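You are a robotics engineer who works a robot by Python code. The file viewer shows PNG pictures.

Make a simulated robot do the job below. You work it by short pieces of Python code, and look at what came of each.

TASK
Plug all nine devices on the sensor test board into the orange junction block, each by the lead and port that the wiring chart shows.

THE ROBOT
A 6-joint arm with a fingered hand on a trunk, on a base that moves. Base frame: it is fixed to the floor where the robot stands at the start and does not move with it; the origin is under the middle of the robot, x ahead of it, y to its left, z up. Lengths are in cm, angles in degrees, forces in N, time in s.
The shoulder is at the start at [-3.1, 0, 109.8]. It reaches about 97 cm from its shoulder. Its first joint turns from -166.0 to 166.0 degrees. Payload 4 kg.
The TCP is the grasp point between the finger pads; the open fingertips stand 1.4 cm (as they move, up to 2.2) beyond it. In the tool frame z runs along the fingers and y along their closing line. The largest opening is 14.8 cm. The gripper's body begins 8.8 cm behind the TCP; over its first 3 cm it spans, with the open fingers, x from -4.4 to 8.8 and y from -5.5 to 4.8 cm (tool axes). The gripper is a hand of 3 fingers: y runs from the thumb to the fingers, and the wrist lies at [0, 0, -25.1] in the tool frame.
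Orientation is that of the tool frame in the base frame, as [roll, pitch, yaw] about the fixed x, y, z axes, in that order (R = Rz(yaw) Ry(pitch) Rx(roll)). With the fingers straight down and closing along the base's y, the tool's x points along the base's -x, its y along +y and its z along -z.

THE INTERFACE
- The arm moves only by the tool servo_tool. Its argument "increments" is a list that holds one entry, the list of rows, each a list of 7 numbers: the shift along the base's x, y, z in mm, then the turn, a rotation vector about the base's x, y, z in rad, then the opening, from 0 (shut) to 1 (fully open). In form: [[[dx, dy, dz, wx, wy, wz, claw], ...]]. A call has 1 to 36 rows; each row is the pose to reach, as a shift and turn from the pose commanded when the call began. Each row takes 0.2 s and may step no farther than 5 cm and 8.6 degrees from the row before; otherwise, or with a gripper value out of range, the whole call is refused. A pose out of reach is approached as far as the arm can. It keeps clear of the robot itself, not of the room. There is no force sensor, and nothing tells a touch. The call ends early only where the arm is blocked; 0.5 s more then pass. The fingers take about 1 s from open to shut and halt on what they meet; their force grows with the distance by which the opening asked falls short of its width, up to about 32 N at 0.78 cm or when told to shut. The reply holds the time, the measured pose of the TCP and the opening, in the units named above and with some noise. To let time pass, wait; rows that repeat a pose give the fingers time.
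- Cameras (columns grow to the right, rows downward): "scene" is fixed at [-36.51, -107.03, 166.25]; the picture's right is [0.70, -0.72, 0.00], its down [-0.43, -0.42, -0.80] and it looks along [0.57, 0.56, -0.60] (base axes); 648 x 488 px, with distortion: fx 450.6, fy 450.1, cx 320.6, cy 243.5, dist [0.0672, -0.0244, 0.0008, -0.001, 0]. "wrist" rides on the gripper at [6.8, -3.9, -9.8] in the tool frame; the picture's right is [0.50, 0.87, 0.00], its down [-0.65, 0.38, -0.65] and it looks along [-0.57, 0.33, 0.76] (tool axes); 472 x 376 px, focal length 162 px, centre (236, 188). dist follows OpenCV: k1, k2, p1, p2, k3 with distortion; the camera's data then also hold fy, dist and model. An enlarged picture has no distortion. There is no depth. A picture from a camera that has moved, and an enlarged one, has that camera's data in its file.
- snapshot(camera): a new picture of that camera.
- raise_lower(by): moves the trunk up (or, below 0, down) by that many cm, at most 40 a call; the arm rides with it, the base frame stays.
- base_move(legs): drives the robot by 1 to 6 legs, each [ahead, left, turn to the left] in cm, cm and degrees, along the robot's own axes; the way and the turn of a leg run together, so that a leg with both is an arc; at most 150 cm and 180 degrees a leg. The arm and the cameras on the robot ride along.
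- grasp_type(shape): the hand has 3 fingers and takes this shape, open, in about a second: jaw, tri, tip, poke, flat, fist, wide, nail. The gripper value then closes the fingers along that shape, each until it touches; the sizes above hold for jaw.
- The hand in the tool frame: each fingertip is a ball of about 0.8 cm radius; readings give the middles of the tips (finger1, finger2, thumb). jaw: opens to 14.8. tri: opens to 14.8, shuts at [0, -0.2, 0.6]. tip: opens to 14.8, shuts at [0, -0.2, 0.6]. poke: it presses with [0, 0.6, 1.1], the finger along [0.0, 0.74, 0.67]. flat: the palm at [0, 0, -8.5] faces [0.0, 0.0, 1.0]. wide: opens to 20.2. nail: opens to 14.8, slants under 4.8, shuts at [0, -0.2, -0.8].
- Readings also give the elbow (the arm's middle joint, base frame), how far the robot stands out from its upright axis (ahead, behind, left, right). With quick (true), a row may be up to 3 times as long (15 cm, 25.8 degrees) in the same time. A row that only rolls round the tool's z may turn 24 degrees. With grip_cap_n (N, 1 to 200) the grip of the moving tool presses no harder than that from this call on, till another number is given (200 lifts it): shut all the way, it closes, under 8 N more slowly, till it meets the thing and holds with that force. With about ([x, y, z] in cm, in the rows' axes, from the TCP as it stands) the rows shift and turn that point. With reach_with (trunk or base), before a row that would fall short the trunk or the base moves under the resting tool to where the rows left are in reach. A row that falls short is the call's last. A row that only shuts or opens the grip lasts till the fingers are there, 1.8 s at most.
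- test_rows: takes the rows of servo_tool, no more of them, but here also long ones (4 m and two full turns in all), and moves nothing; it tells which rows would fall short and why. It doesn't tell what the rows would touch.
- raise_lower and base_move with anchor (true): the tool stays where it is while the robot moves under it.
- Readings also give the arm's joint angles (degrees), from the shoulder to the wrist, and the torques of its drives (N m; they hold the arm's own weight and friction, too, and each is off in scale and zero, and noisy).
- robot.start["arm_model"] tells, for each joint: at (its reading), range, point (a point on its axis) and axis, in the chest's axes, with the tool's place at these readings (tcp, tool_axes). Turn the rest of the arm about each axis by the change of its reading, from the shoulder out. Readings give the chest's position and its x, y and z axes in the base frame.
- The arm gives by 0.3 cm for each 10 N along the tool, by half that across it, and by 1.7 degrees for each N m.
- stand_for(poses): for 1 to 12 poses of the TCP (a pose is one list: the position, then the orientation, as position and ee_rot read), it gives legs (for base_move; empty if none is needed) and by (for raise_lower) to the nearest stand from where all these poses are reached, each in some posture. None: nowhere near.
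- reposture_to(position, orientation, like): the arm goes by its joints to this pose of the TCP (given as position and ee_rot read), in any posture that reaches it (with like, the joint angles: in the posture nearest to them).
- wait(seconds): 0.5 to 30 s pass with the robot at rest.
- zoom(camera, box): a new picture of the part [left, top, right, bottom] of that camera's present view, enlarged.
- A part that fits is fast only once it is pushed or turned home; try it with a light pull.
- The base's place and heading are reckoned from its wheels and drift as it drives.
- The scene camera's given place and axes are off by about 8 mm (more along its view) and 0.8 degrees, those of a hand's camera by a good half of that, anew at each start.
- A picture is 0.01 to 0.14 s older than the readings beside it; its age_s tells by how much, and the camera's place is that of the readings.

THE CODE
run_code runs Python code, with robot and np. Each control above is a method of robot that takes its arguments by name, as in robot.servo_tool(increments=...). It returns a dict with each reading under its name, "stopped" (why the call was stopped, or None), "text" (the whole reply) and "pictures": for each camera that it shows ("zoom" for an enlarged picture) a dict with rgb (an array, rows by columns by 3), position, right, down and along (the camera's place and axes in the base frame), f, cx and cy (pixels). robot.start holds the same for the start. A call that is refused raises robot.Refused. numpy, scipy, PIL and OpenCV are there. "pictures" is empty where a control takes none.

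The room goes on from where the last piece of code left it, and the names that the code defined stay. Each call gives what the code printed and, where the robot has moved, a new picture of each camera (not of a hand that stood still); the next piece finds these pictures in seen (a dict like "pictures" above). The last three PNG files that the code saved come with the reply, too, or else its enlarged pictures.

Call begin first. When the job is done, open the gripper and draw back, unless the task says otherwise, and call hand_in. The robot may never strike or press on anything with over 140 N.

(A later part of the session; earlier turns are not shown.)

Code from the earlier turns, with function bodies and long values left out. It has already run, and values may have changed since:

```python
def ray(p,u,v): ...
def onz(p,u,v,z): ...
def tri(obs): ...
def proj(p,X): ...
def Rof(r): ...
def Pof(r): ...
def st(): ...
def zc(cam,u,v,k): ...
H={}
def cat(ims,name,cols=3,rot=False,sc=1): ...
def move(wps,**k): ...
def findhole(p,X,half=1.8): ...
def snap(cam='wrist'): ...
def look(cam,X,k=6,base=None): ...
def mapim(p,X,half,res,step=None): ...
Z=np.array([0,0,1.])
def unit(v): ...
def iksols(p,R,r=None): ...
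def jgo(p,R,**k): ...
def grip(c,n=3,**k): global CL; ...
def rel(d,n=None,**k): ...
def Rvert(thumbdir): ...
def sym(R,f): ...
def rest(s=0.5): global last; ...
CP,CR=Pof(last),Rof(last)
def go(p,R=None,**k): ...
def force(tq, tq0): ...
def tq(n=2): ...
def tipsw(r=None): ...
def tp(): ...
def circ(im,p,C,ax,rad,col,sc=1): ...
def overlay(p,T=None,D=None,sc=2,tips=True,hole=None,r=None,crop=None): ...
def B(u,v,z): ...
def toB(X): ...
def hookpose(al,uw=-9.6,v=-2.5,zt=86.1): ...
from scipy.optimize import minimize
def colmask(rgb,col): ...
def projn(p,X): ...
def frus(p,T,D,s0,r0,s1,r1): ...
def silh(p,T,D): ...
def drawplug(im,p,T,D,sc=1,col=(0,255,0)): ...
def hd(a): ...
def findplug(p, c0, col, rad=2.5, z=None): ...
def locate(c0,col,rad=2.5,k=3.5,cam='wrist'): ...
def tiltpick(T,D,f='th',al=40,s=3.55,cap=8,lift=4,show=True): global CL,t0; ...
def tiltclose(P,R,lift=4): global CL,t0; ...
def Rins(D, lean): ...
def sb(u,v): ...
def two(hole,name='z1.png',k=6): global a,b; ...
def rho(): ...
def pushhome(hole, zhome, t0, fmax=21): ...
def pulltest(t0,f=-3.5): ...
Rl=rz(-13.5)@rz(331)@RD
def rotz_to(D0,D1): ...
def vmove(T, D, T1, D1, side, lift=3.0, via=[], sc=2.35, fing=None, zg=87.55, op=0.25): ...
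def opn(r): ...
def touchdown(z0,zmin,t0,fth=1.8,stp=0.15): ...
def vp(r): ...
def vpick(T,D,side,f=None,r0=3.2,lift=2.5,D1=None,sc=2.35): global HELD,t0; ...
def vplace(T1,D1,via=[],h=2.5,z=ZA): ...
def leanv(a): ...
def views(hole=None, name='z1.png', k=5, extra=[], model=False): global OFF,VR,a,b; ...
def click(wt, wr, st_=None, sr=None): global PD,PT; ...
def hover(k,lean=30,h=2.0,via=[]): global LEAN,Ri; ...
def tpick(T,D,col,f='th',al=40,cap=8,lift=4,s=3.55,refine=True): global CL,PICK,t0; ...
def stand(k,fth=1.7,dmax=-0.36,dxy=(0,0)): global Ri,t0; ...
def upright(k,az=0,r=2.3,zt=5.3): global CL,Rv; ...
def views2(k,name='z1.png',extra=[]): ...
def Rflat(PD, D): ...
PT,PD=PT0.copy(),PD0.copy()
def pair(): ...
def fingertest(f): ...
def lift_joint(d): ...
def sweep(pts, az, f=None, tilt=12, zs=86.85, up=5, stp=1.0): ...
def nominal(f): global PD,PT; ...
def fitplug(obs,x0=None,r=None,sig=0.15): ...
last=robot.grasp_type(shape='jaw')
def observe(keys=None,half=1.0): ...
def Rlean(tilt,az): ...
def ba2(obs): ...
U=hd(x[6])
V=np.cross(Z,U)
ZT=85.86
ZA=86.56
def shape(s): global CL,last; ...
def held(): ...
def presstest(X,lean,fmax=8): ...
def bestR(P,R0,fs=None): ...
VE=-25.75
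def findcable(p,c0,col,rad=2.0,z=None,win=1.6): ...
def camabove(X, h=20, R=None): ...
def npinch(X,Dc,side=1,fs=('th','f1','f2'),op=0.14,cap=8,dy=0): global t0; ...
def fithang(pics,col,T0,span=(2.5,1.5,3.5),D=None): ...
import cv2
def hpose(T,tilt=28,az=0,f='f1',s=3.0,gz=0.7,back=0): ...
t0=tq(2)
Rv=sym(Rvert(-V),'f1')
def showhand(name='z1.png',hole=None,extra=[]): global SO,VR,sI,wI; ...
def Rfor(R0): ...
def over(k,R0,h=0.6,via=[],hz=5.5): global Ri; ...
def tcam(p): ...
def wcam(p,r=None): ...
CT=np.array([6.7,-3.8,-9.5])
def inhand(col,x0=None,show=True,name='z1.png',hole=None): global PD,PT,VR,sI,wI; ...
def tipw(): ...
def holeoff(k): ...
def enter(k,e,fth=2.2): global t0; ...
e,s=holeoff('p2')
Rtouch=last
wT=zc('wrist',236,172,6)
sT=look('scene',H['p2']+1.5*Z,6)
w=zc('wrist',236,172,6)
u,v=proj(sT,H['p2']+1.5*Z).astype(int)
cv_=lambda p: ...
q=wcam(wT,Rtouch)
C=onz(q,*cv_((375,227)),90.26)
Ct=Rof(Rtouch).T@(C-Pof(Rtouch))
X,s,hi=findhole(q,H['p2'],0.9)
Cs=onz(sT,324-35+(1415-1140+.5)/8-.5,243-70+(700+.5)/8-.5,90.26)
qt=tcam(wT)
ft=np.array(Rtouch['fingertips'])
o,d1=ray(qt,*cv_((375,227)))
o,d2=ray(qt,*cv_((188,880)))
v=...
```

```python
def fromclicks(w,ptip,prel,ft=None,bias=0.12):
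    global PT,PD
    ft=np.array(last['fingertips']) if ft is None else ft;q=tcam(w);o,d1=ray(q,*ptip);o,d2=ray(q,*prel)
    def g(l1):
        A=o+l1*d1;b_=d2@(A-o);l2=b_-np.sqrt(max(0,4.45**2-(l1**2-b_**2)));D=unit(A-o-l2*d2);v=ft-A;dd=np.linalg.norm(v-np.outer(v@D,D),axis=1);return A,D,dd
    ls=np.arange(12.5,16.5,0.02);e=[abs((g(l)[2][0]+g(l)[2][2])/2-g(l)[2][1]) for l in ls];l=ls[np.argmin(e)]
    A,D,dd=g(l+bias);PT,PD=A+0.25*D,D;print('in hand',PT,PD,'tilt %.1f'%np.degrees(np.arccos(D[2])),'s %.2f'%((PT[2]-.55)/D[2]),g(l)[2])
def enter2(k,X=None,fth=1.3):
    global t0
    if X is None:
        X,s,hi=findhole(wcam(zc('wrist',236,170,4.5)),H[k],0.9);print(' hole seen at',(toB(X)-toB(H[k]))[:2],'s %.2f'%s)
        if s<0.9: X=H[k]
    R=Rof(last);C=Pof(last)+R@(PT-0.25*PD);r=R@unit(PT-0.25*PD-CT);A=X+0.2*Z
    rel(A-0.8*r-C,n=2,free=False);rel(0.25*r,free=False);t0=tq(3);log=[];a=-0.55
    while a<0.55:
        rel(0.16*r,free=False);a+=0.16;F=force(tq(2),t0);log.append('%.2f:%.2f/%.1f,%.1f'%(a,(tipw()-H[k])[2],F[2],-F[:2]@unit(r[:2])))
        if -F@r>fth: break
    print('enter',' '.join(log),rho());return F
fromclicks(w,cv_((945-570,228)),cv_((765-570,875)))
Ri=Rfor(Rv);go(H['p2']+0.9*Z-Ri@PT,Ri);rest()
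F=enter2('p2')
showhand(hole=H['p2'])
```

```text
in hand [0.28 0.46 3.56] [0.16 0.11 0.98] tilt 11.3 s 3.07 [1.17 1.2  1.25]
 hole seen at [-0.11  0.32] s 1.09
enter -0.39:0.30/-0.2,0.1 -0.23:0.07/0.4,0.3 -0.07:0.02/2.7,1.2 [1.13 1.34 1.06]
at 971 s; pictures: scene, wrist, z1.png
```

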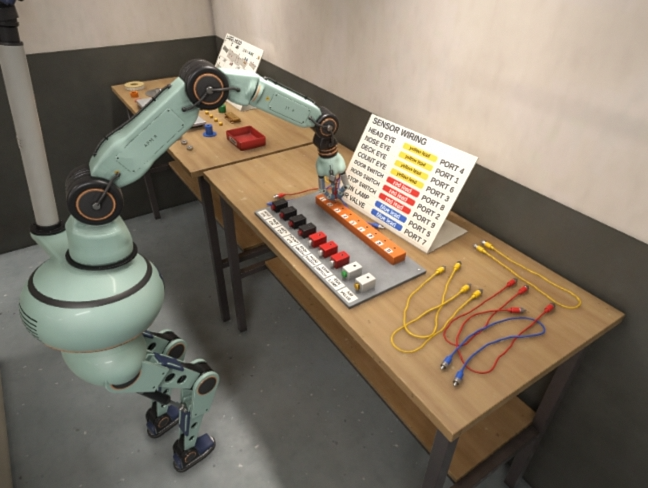

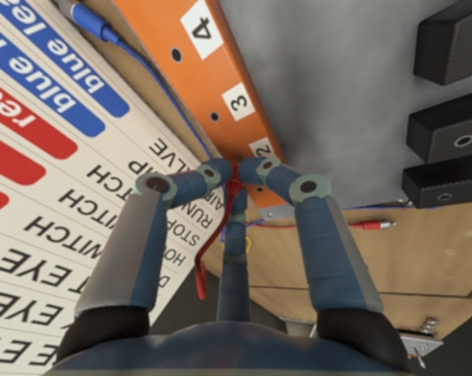

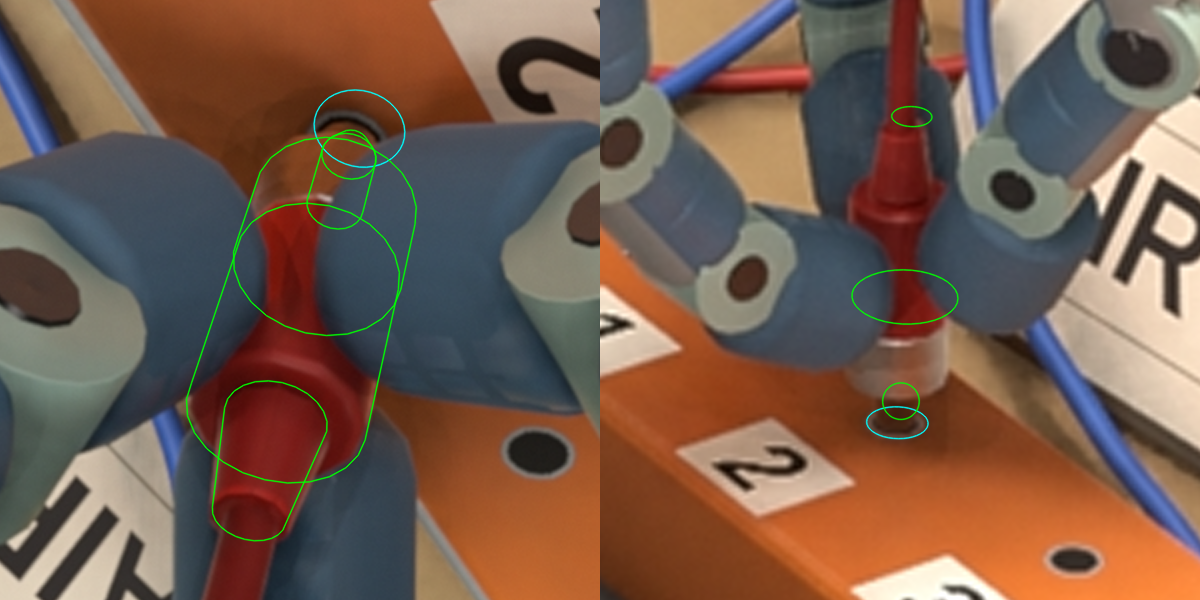

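```python
def push(k,fmax=20,stp=0.22,n=14):
    log=[]
    for i in range(n):
        rel([0,0,-stp],free=False);F=force(tq(2),t0);d=(tipw()-H[k])[2];log.append('%.2f/%.1f'%(d,F[2]))
        if F[2]>fmax or d<-1.45 or not held() or (F[2]>9 and d>-0.1): break
    print('push',' '.join(log),'F',F,rho(),np.array(last['fingertips'])[:,2]);return d,F
d,F=push('p2')
showhand(hole=H['p2'])
```

```text
push -0.09/4.5 -0.25/6.7 -0.48/9.1 -0.41/10.6 -0.66/9.3 -0.87/9.5 -0.90/14.5 -0.91/18.3 -1.03/18.8 -1.13/20.6 F [-4.4   0.66 20.6 ] [1.02 1.31 1.21] [0.32 0.42 0.51]
at 980 s; pictures: scene, wrist, z1.png
```

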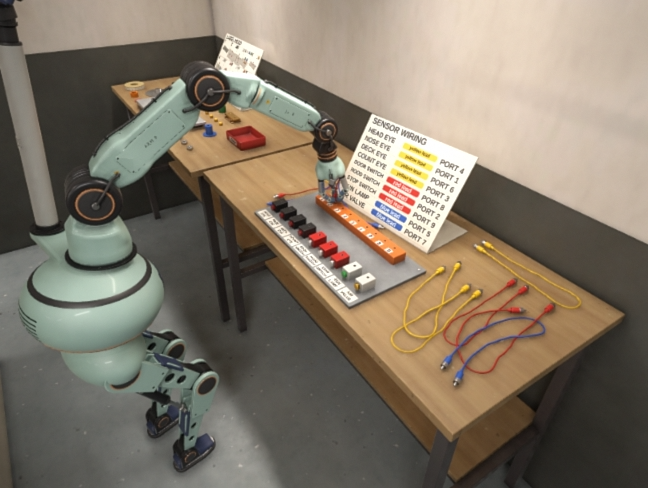

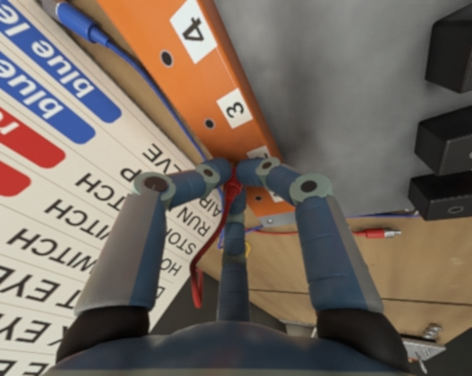

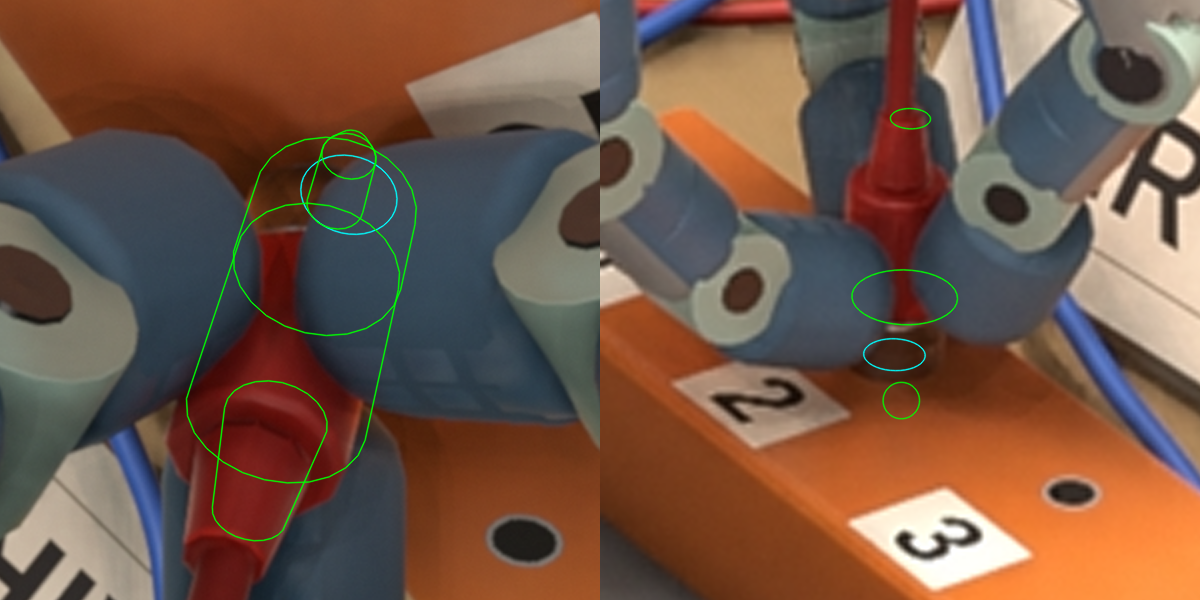

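```python
def pull(f=-3.0):
    log=[];F=force(tq(1),t0);z0=None
    for i in range(12):
        rel([0,0,0.35 if F[2]>8 else 0.2 if F[2]>2.5 else 0.12],free=False);F=force(tq(2),t0);z=Pof(last)[2];log.append('%.2f/%.1f'%(z,F[2]))
        if z0 is None and F[2]<1: z0=z
        if F[2]<f or (z0 is not None and z-z0>0.5): break
    print('pull',' '.join(log),'FAST' if F[2]<f else 'LOOSE');return F[2]<f
def letgo(r=2.2,up=7):
    rel([0,0,-0.25],free=False);grip(opn(r),n=3);rel([0,0,3],n=3,free=False);rel([0,0,up-3],n=2)
ok=pull()
if ok: letgo()
s=look('scene',H['p2']+2*Z,6);w=look('wrist',H['p2']+2*Z,4)
cat([drawplug(p['rgb'].copy(),p,H['p2']-Z,-Z) for p in (w,s)],'z1.png')
```

```text
pull 92.50/14.9 92.35/8.6 92.40/3.7 92.53/1.7 92.57/-2.4 92.64/-4.3 FAST
at 990 s; pictures: scene, wrist, z1.png
```

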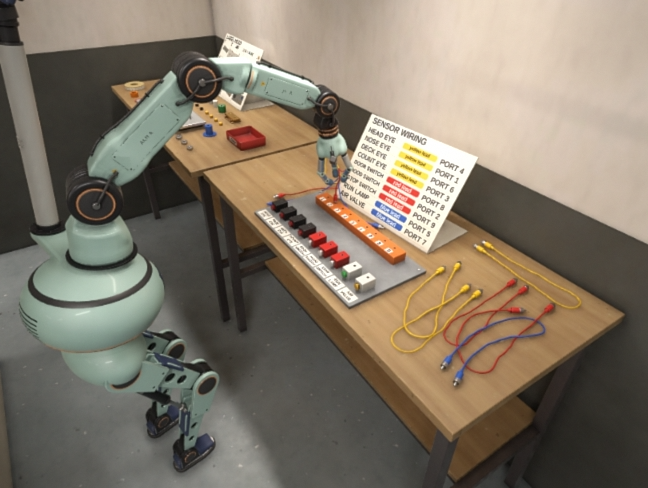

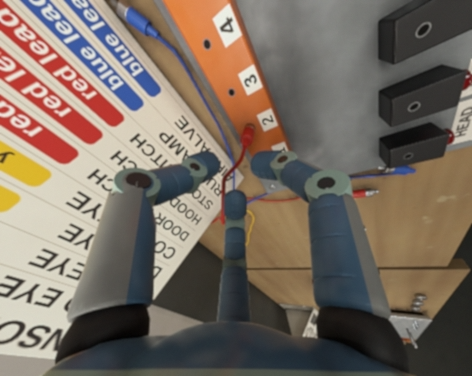

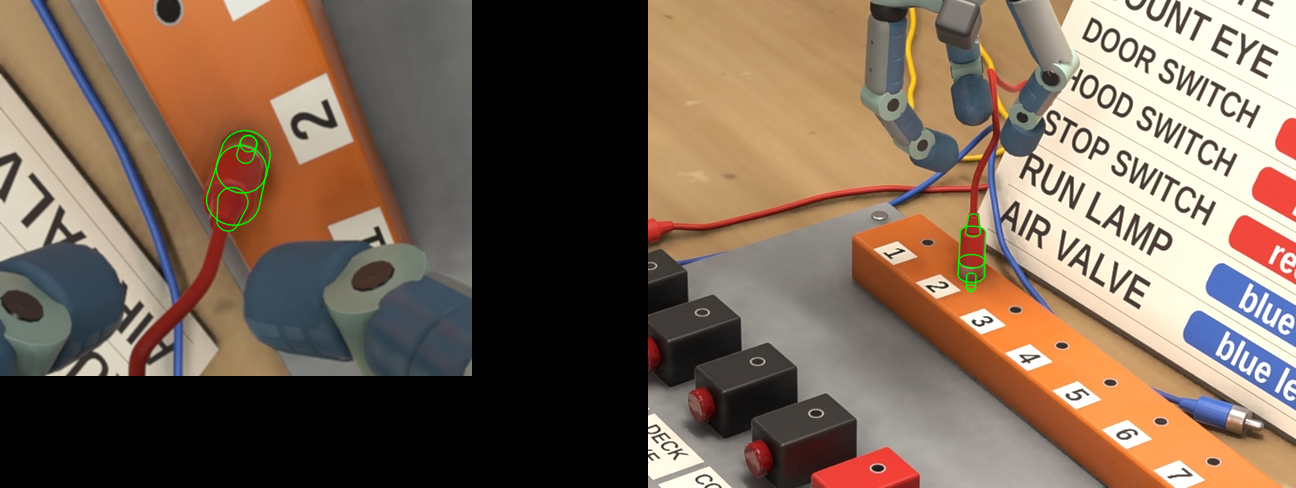

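```python
go(CP+7*Z-3*V,step=2);go(B(-12,-22,108),Rv,claw=0.6);rest()
w=snap();s=look('scene',B(-10,-3,88),3.5)
cat([mapim(w,B(-14,-8,ZA),22,0.06),s['rgb']],'z1.png');st()
```

```text
t 993.8 p [42.21, -1.55, 108.15] rot [179.9, 0.2, -162.8] w 8.92 q [2.2, 4.9, 0.0, 102.6, 0.6, 63.5, -109.5] base [-0.04, 0.28, -0.2]
at 994 s; pictures: scene, wrist, z1.png
```

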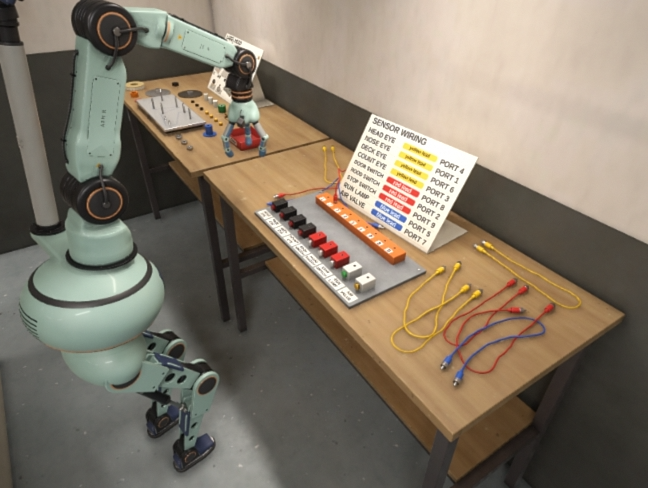

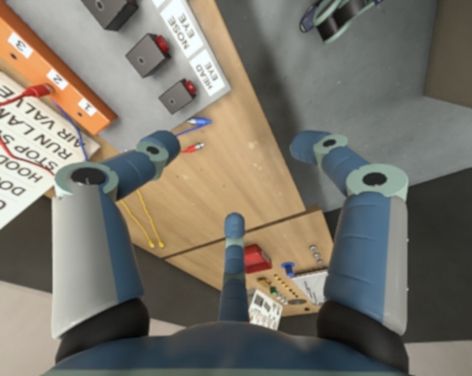

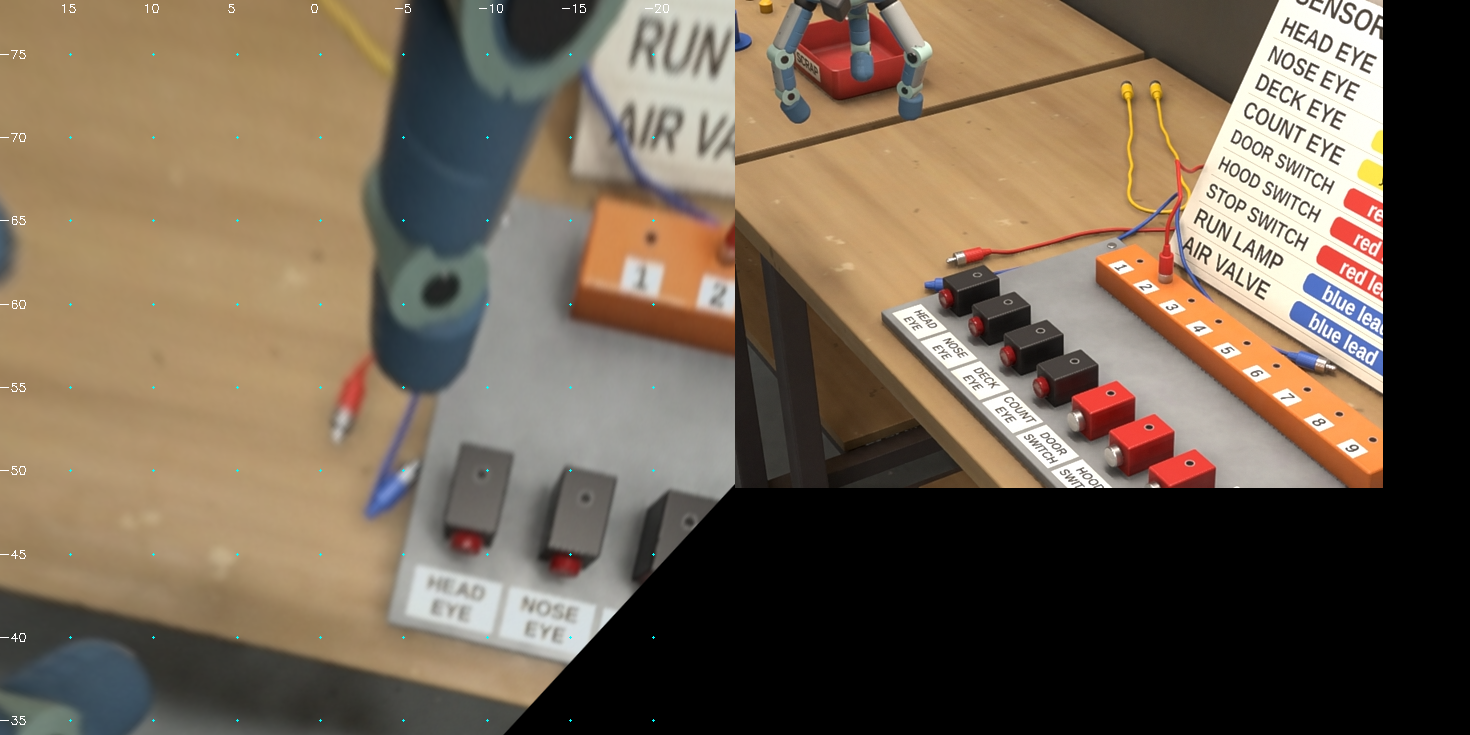

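```python
print(Rl,toB(camabove(B(-12,0,0))))
Rs=sym(Rvert(-V),'th');jgo(B(-9,-6,104),Rs,claw=1.0);rest()
w=look('wrist',B(-7,5,88),2.5);s=look('scene',B(-6,6,89),6)
cat([cv2.resize(w['rgb'],None,fx=1.6,fy=1.6),s['rgb']],'z1.png');st()
```

```text
[[-0.74  0.68  0.  ]
 [ 0.68  0.74  0.  ]
 [ 0.    0.   -1.  ]] [-12.08   6.08  96.36]
t 998.6 p [57.06, -8.18, 104.0] rot [-179.8, -0.1, 77.4] w 14.66 q [8.3, 30.5, 0.0, 69.1, 1.4, 71.6, 4.0] base [-0.04, 0.28, -0.2]
at 999 s; pictures: scene, wrist, z1.png
```

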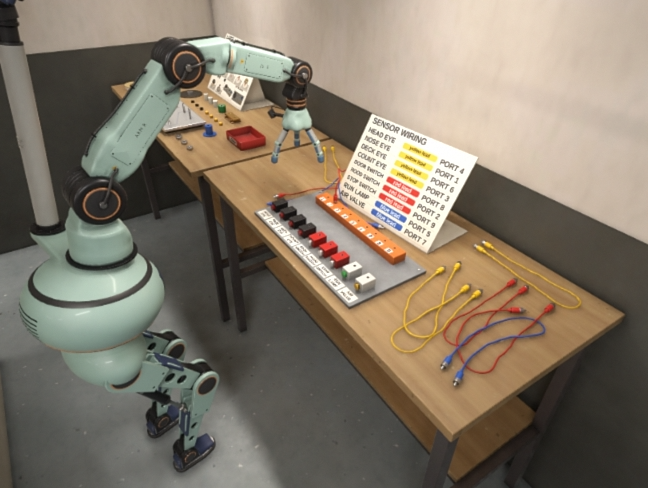

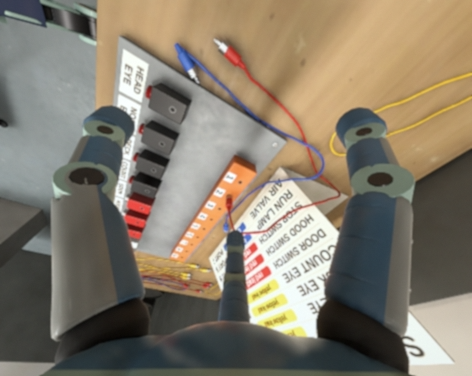

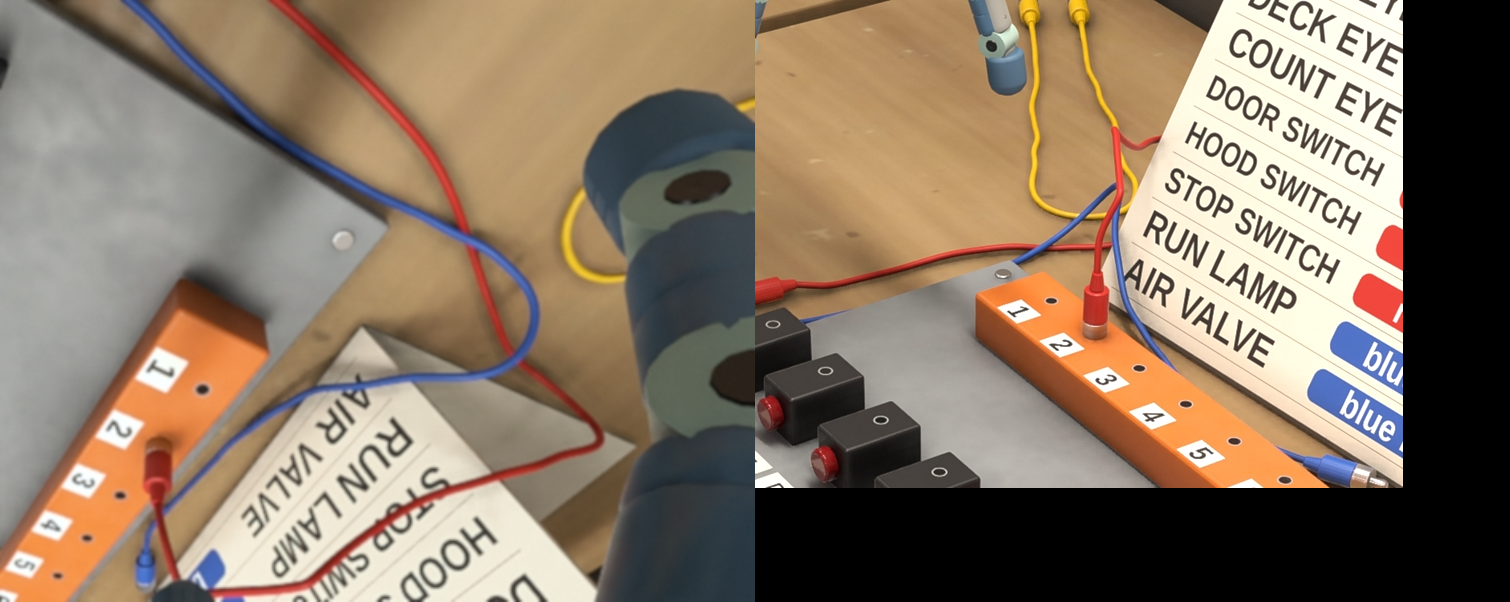

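```python
Tp,Dp,fit,im1=locate([55,-1.8],'r',2.5,3)
w=look('wrist',np.array([59,-4,ZT]),2.2)
for L in (3,5,7):
    c=findcable(w,Tp-(4.7+L)*Dp,'r');print(L,c,toB(c[0]))
cat([im1,mapim(w,[59,-4,ZT+0.2],11,0.03,2)],'z1.png')
```

```text
plug r tip [51.73 -0.59 86.56] dir 160.4 fit 0.95
3 (array([58.85, -3.48, 86.06]), array([-0.96,  0.28,  0.  ]), 0.11312786470445793) [-13.93  -5.26  86.06]
5 (array([60.76, -4.09, 86.06]), array([-0.95,  0.32,  0.  ]), 0.11576165987575236) [-13.77  -3.26  86.06]
7 (array([62.64, -4.75, 86.06]), array([-0.94,  0.34,  0.  ]), 0.11428673304224424) [-13.54  -1.28  86.06]
at 999 s; pictures: z1.png
```

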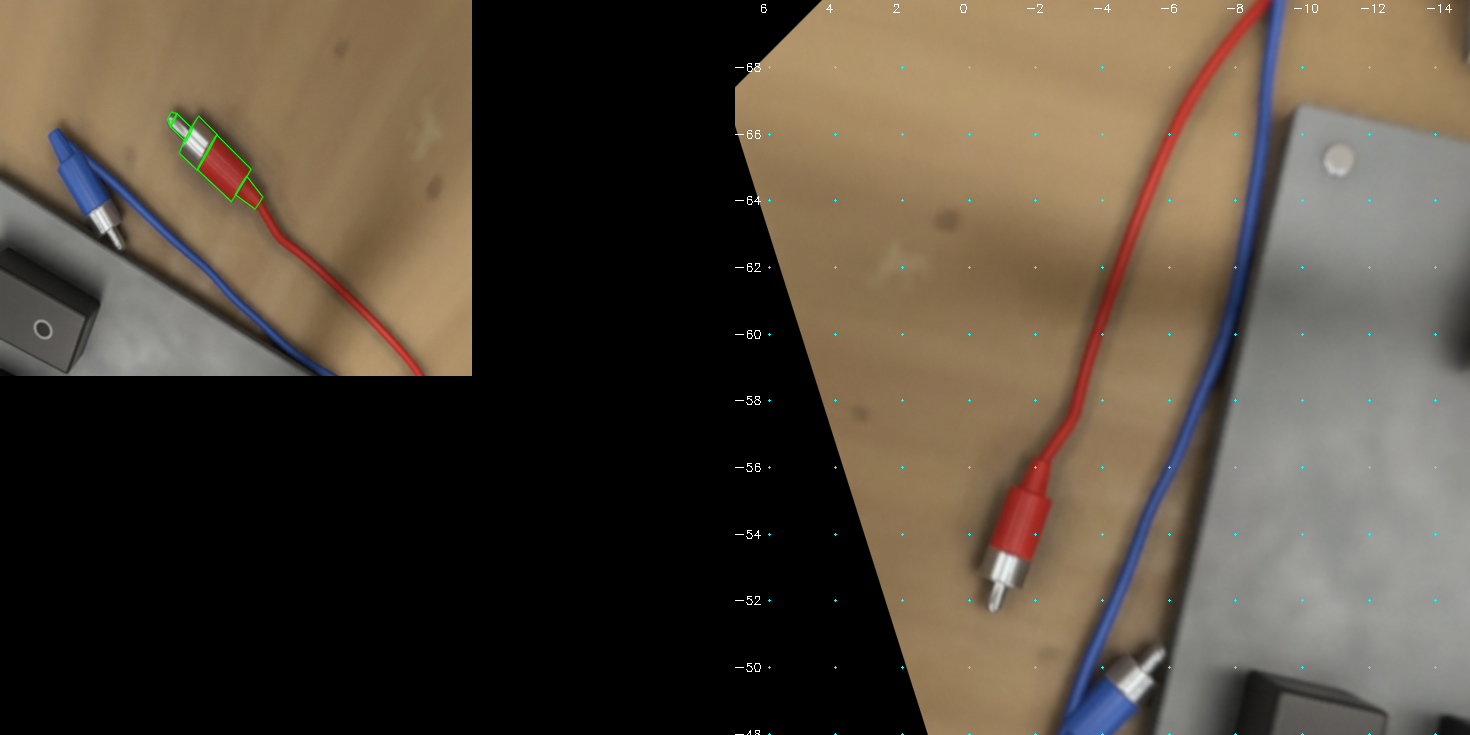

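```python
X,Dc,_=findcable(w,Tp-(4.7+7)*Dp,'r');Dc=Dc*np.sign(Dc@Dp)
npinch(X,Dc,side=1)
rel([0,0,2.4],n=3,free=False);print(rho())
Rh=rotz_to(Dc,-V)@CR
move([(CP+4*Z-4*V-1*U,CR),(B(-17,-14,99),Rh),(B(-20,VE-4,97),Rh)],step=2);rest();st()
s=look('scene',B(-14,-14,90),3);cat([s['rgb']],'z1.png')
```

```text
npinch f2 z 86.43 F 7.2 [0.7  0.81 0.59] 0.01
[0.72 0.75 0.51]
t 1012.7 p [36.48, 7.87, 97.07] rot [-180.0, -0.2, 47.0] w 0.01 q [-11.9, 7.2, 0.0, 121.2, -2.5, 42.9, 56.6] base [-0.04, 0.28, -0.2]
at 1014 s; pictures: scene, wrist, z1.png
```

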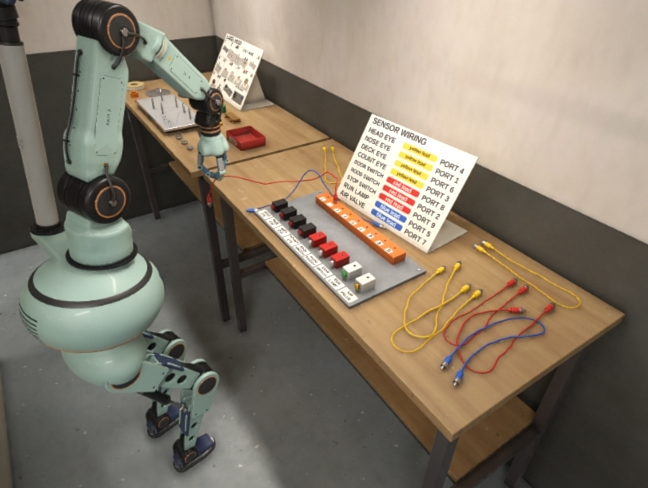

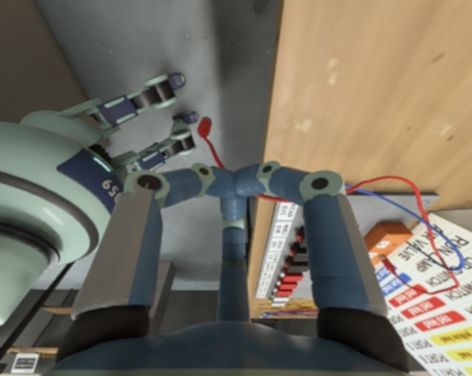

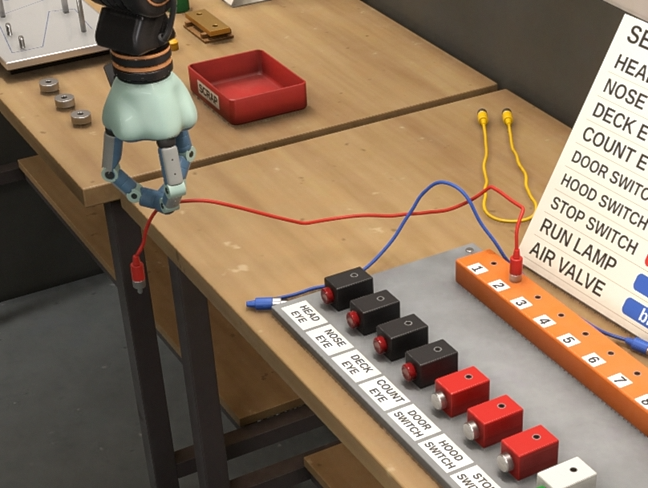

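```python
go(B(-20,VE-4.5,85),step=1.5);rest(1)
grip(0.14,n=3);rel([0,0,6],n=4);rest(2)
shape('jaw');grip(opn(3.0),n=2)
T0=B(-20,VE-0.8,71.5);P,R=hpose(T0,back=7.5)
jgo(np.r_[P[:2],90]-1*V,R);go(P);rest(1.5)
w=snap();s=look('scene',T0+5*Z,3)
cat([s['rgb'],w['rgb']],'z1.png')
```

```text
Traceback (most recent call last):
  File "code120", line 5, in <module>
    jgo(np.r_[P[:2],90]-1*V,R);go(P);rest(1.5)
    ~~~^^^^^^^^^^^^^^^^^^^^^^^
  File "code16", line 19, in jgo
    def jgo(p,R,**k): return move(jwps(np.array(p,float),R),**k)
                                  ~~~~^^^^^^^^^^^^^^^^^^^^^
  File "code16", line 16, in jwps
    assert q1 is not None,'no ik'
           ^^^^^^^^^^^^^^
AssertionError: no ik
at 1029 s; pictures: scene, wrist
```

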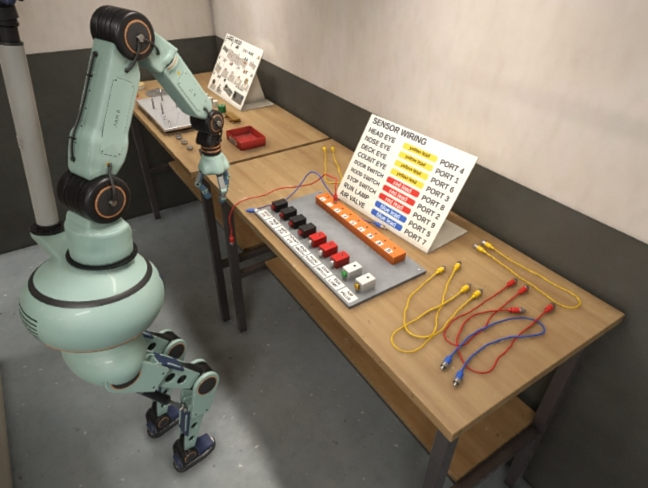

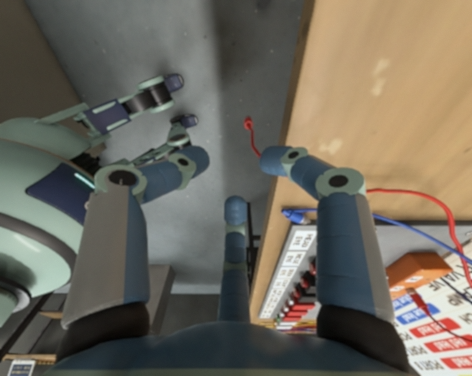

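```python
w=look('wrist',B(-20,VE-3,75),2.5);s=look('scene',B(-20,VE-3,76),5)
T,fits,ims=fithang([w,s],'r',B(-20,VE-3,73),span=(3,3,4))
cat(ims,'z1.png')
for tilt in (10,15,20,25):
    P,R=hpose(T,tilt,back=6);print(tilt,iksols(P,R),iksols(P+8*Z,R),iksols(*hpose(T,tilt)))
```

```text
hanging tip [-18.34 -28.49  69.53] fit [0.81 0.97]
10 [ -14.78   38.31    0.    137.17 -151.94   14.65   59.47] [ -15.34   23.2     0.    140.63 -100.28    7.11    7.66] [ -10.61   39.21    0.    127.85 -131.84    7.47   34.84]
15 [ -16.6    39.29    0.    140.02 -154.54   23.13   64.19] [ -17.3    23.43    0.    143.85 -131.32   13.37   40.61] [ -11.97   39.56    0.    131.07 -148.09   15.27   52.51]
20 [ -18.61   40.95    0.    142.47 -154.9    31.79   67.12] [ -19.42   24.37    0.    146.79 -140.92   21.36   52.48] [ -13.41   40.5     0.    133.94 -152.73   23.69   58.81]
25 [ -20.76   43.27    0.    144.47 -154.32   40.56   69.59] None [ -14.96   42.06    0.    136.39 -154.28   32.32   62.35]
at 1029 s; pictures: z1.png
```

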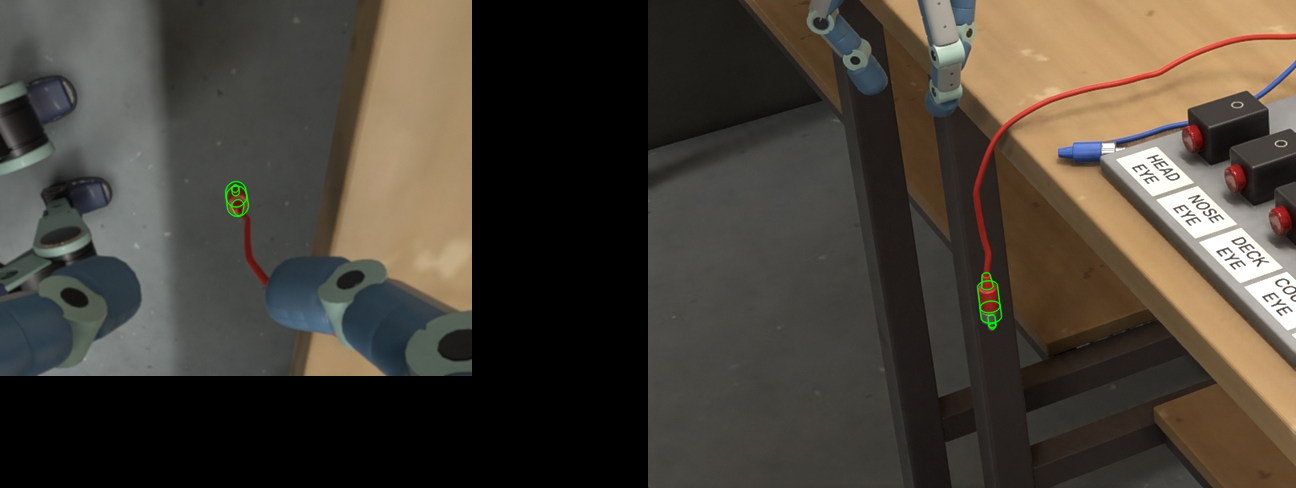

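```python
def hgrab(T,col,tilt=27,f='f1',az=0,s=3.0,close=True):
    global TH,ims
    shape('jaw');P,R=hpose(T,tilt,az,f,s,back=6)
    if Pof(last)[2]>P[2]+9: jgo(P+9*Z-0.5*V,hpose(T,14,az,f)[1],claw=opn(3.0),grip_cap_n=7)
    jgo(P,R,claw=opn(3.0),grip_cap_n=7)
    go(*hpose(T,tilt,az,f,s,back=2.6),step=1.5);rest(1)
    T1,fits,ims=fithang([wcam(look('wrist',T+2.5*Z,3.5)),look('scene',T+2.5*Z,6)],col,T,span=(1.25,1.25,1.25))
    if min(fits)>0.7: T=T1
    go(*hpose(T,tilt,az,f,s),step=0.7);rest(0.8)
    T1,fits,ims=fithang([wcam(look('wrist',T+2.5*Z,4)),look('scene',T+2.5*Z,6)],col,T,span=(0.75,0.75,0.5))
    if fits[0]>0.8 and np.linalg.norm(T1-T)>0.15: T=T1;go(*hpose(T,tilt,az,f,s),step=0.4)
    TH=T
    if fits[0]<0.7 or not close: return False
    for r in (2.4,1.9): grip(opn(r),n=2)
    grip(0,n=3,grip_cap_n=7);grip(0,n=3,grip_cap_n=12);print('chuck',rho(),last['grip_width'])
    return held()
def hout(z=100,f='f1',az=0):
    p=CP.copy();Rv_=sym(Rvert(leanv(az)),f);b=toB(p);v=min(b[1]-2.5,VE-5)
    go(B(b[0],v,p[2]+1.5),step=1.5);jgo(B(b[0],min(v,VE-6.5),p[2]+9),sym(Rlean(15,az),f),step=2)
    jgo(B(b[0],VE-7,z),Rv_,step=2.2);rest();print('out',rho())
def closeup(name='z1.png',extra=[]):
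    global wC
    wC=zc('wrist',236,172,6);im=cv2.resize(wC['rgb'][40:360,120:350],None,fx=2.5,fy=2.5,interpolation=cv2.INTER_CUBIC)
    im2=drawplug(cv2.resize(wC['rgb'],None,fx=2.5,fy=2.5,interpolation=cv2.INTER_CUBIC),tcam(wC),PT,PD,2.5)[100:900,300:875]
    cat([im,im2]+extra,name,3)
def ck(pt,pr):
    c=lambda p:((p[0]+.5)/2.5-.5+120,(p[1]+.5)/2.5-.5+40);fromclicks(wC,c(pt),c(pr))
ok=hgrab(T,'r')
if ok:
    hout();x=inhand('r',show=False);closeup(extra=[look('scene',CP-3*Z,4)['rgb']])
else: cat(ims,'z1.png')
```

```text
hanging tip [-18.11 -28.48  70.21] fit [0.97 0.11]
hanging tip [-17.99 -28.6   70.06] fit [0.95 0.9 ]
chuck [0.56 0.95 0.9 ] 0.51
out [0.47 0.76 0.9 ]
inhand tip [-0.27 -0.12  5.67] dir [0.03 0.03 1.  ] tilt 2.8 s 5.12 score -0.347
at 1051 s; pictures: scene, wrist, z1.png
```

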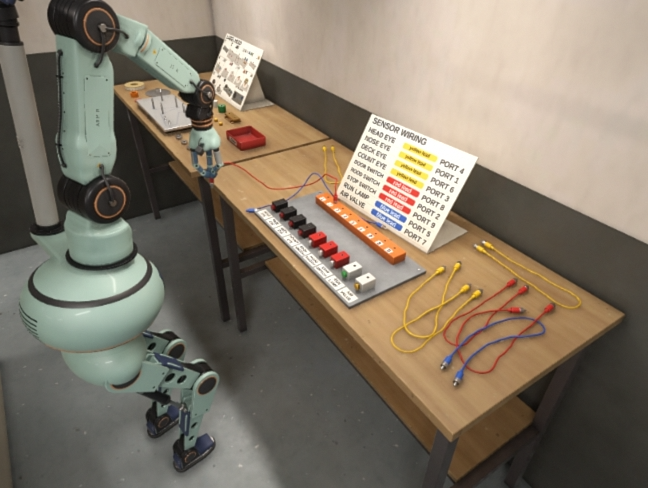

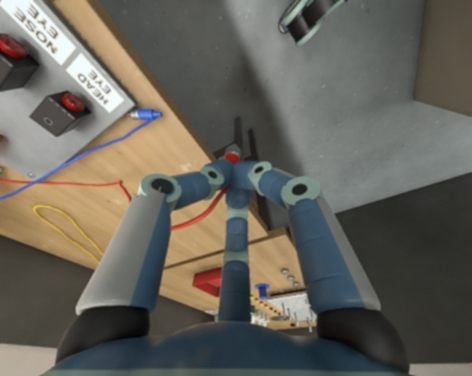

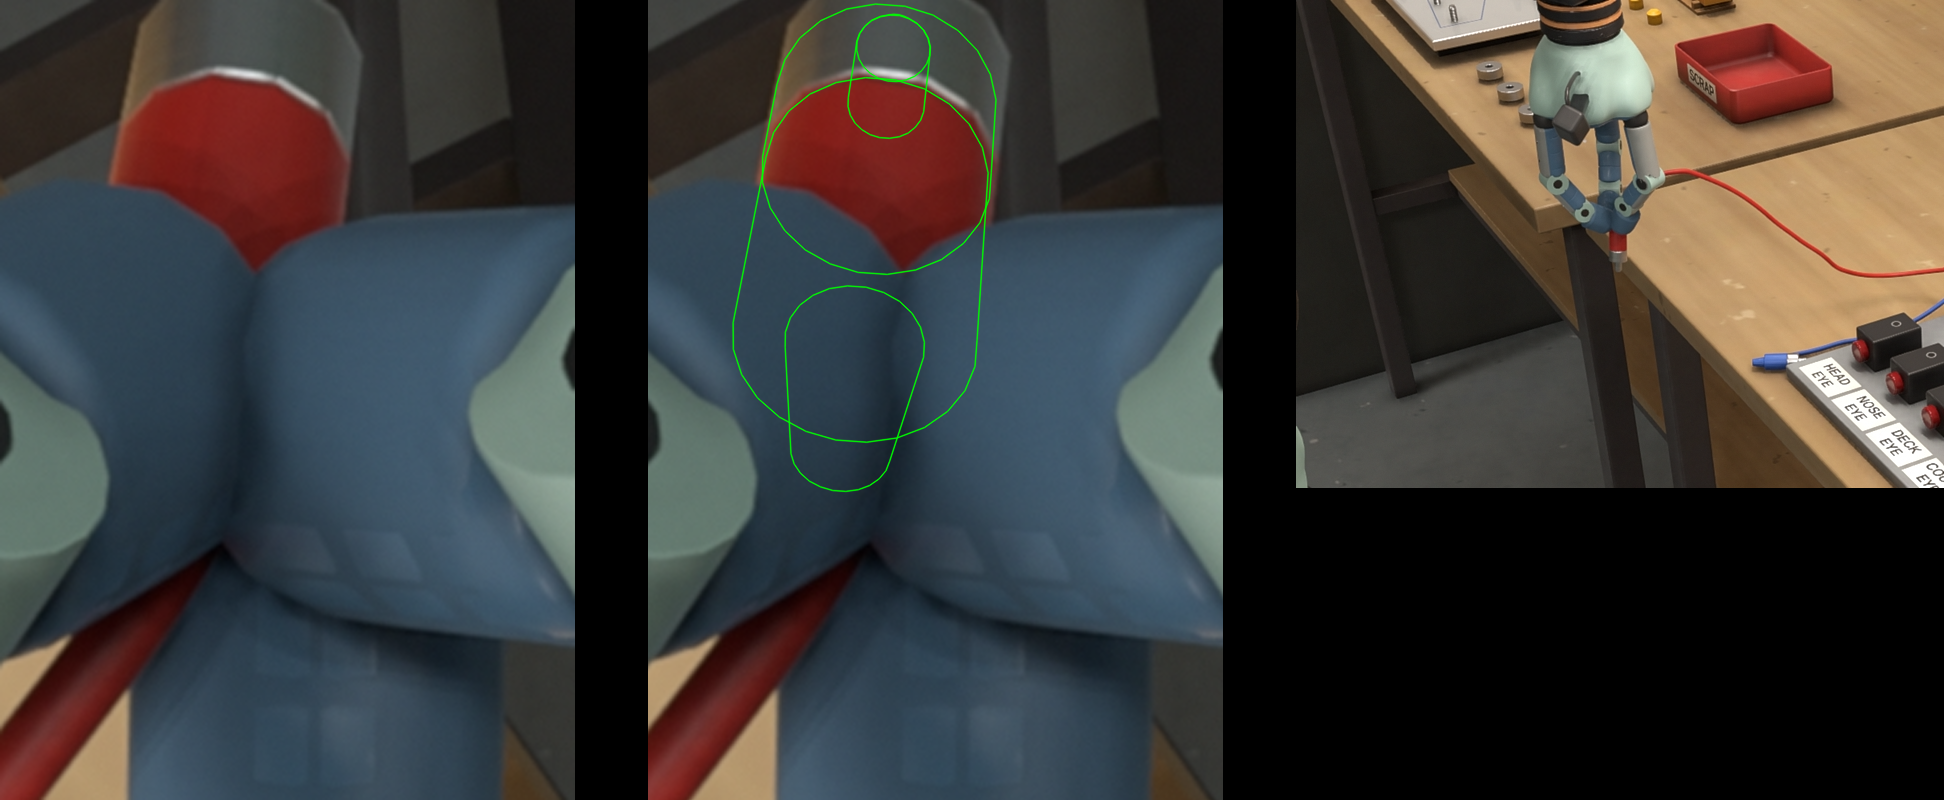

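```python
Rv=sym(Rvert(-V),'f1')
move([(B(-10,-24,102),Rv),(B(8,-19,102),Rv),(H['d6']+10*Z,Rv)],step=2.2);rest(1)
print(rho(),last['fingertips'])
wI=wcam(zc('wrist',236,165,5));sI=look('scene',CP-3*Z,6)
Tt,fits,ims=fithang([wI,sI],'r',Pof(last)-5.5*Z,span=(0.5,0.5,0.75))
print(Rof(last).T@(Tt-Pof(last)))
u,v=proj(sI,Tt+2*Z).astype(int)
cat([cv2.resize(ims[0][:300,110:360],None,fx=2.5,fy=2.5),cv2.resize(sI['rgb'][v-75:v+75,u-50:u+50],None,fx=5,fy=5,interpolation=cv2.INTER_CUBIC),drawplug(cv2.resize(sI['rgb'],None,fx=5,fy=5,interpolation=cv2.INTER_CUBIC),sI,Tt,-Z,5)[5*v-375:5*v+375,5*u-250:5*u+250]],'z1.png',3)
```

```text
[0.47 0.76 0.9 ] [[0.4, 0.24, 0.27], [-0.49, 0.58, 0.48], [0.08, -0.9, 0.5]]
hanging tip [ 22.16 -13.68  93.27] fit [0.38 0.49]
[-0.73  0.08  6.65]
at 1057 s; pictures: scene, wrist, z1.png
```

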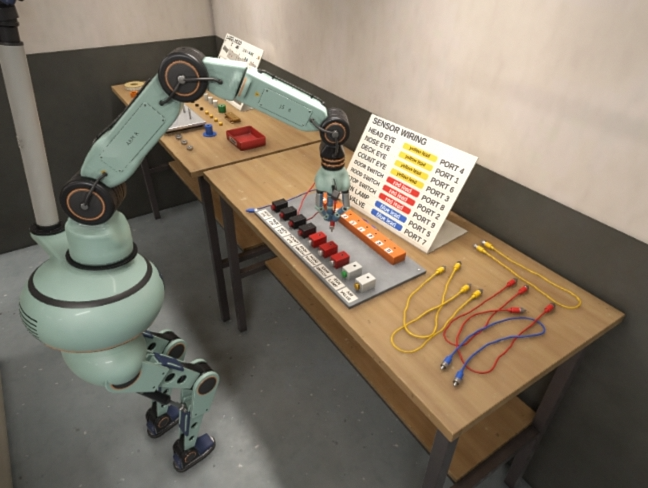

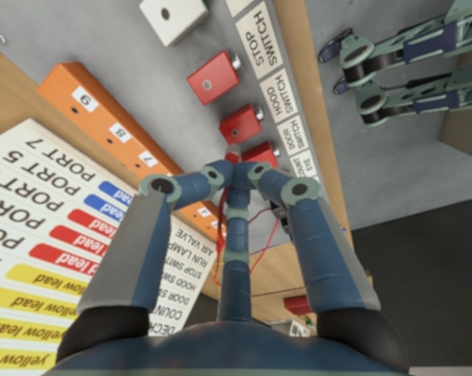

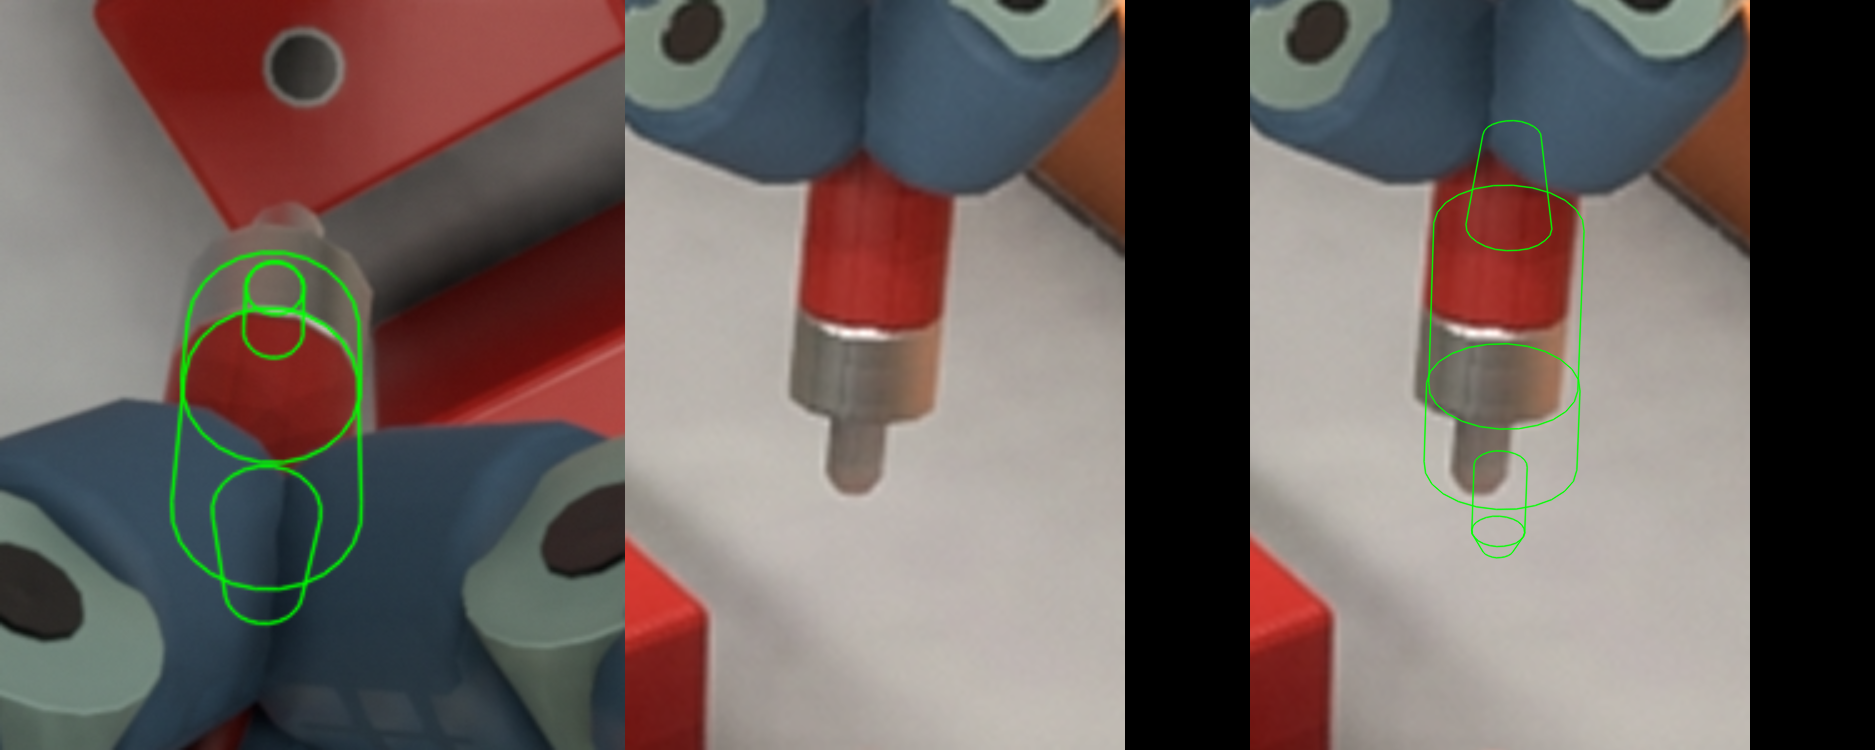

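```python
pw=((289+.5)/2.5-.5+110,(234+.5)/2.5-.5);ps=(u-50+(855-625+.5)/5-.5,v-75+(467+.5)/5-.5)
C,res=tri([(wI,*pw),(sI,*ps)]);Ct=Rof(last).T@(C-Pof(last));print(Ct,res,np.linalg.norm(Ct-CT))
o,d=ray(tcam(wI),*pw)
for l in (15.6,15.9,16.2,16.5):print(l,o+l*d)
Ct=o+d*((Ct-o)@d);PD=unit(Ct-np.array([-0.1,-0.05,0.45]));PT=Ct+0.25*PD;print(PT,PD)
showhand()
```

```text
[ 0.5  -0.37  4.78] [0.08, 0.08] 15.94168808537027
15.6 [ 0.6  -0.52  4.48]
15.9 [ 0.49 -0.45  4.75]
16.2 [ 0.37 -0.39  5.02]
16.5 [ 0.25 -0.33  5.29]
[ 0.5  -0.47  5.03] [ 0.13 -0.09  0.99]
at 1057 s; pictures: z1.png
```

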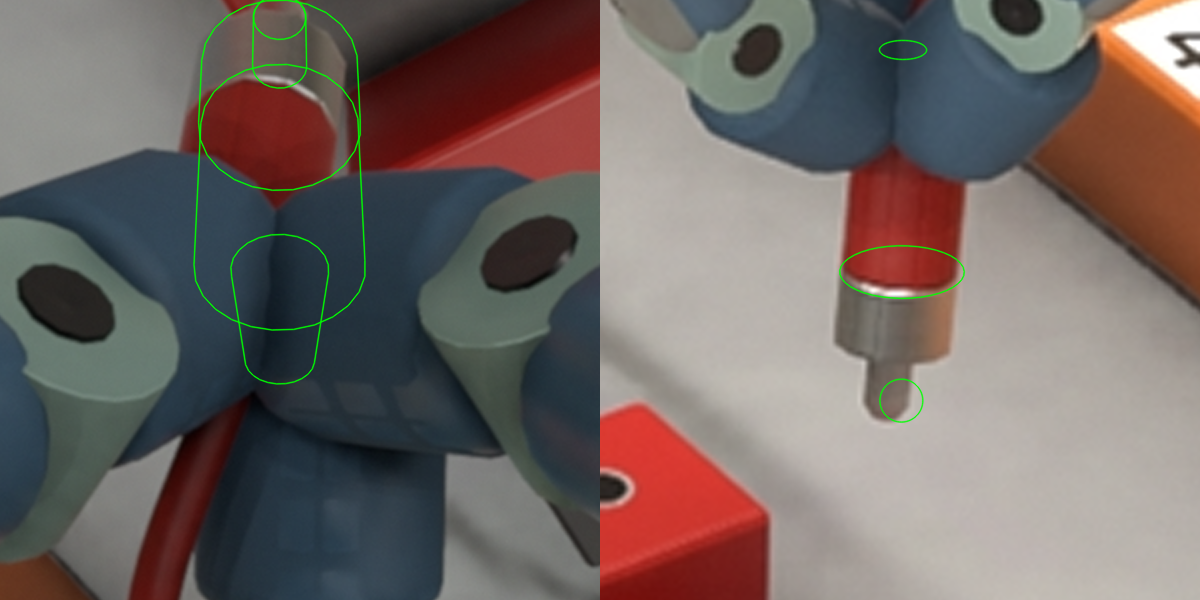

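```python
PD=unit(Ct-np.array([-0.3,-0.15,0.45]));PT=Ct+0.25*PD
Ri=Rfor(Rv);go(H['d6']+2.5*Z-Ri@PT,Ri,step=1,astep=3);go(H['d6']+0.9*Z-Ri@PT,Ri,step=0.6);rest(1)
def closeup(name='z1.png',extra=[],v=166,hole=None):
    global wC
    wC=zc('wrist',236,v,5);big=cv2.resize(wC['rgb'],None,fx=2.5,fy=2.5,interpolation=cv2.INTER_CUBIC)
    ims=[big[50:900,340:860].copy(),drawplug(big,tcam(wC),PT,PD,2.5)[50:900,340:860]]
    sI=look('scene',tipw()+1.5*Z,6);u,v=proj(sI,tipw()+1.5*Z).astype(int);u=min(max(u,52),596);v=min(max(v,85),403)
    im=cv2.resize(sI['rgb'],None,fx=5,fy=5,interpolation=cv2.INTER_CUBIC);C=tipw()-0.25*Rof(last)@PD;circ(im,sI,C,C-sI['position'],0.25,(0,255,0),5)
    if hole is not None: circ(im,sI,hole,Z,0.42,(0,255,255),5)
    cat(ims+[im[5*v-425:5*v+425,5*u-260:5*u+260]]+extra,name,4)
cxy=lambda p:((p[0]+340+.5)/2.5-.5,(p[1]+50+.5)/2.5-.5)
def ck(pt,pr): fromclicks(wC,cxy(pt),cxy(pr))
closeup(hole=H['d6']);print(rho())
```

```text
[0.47 0.76 0.9 ]
at 1060 s; pictures: scene, wrist, z1.png
```

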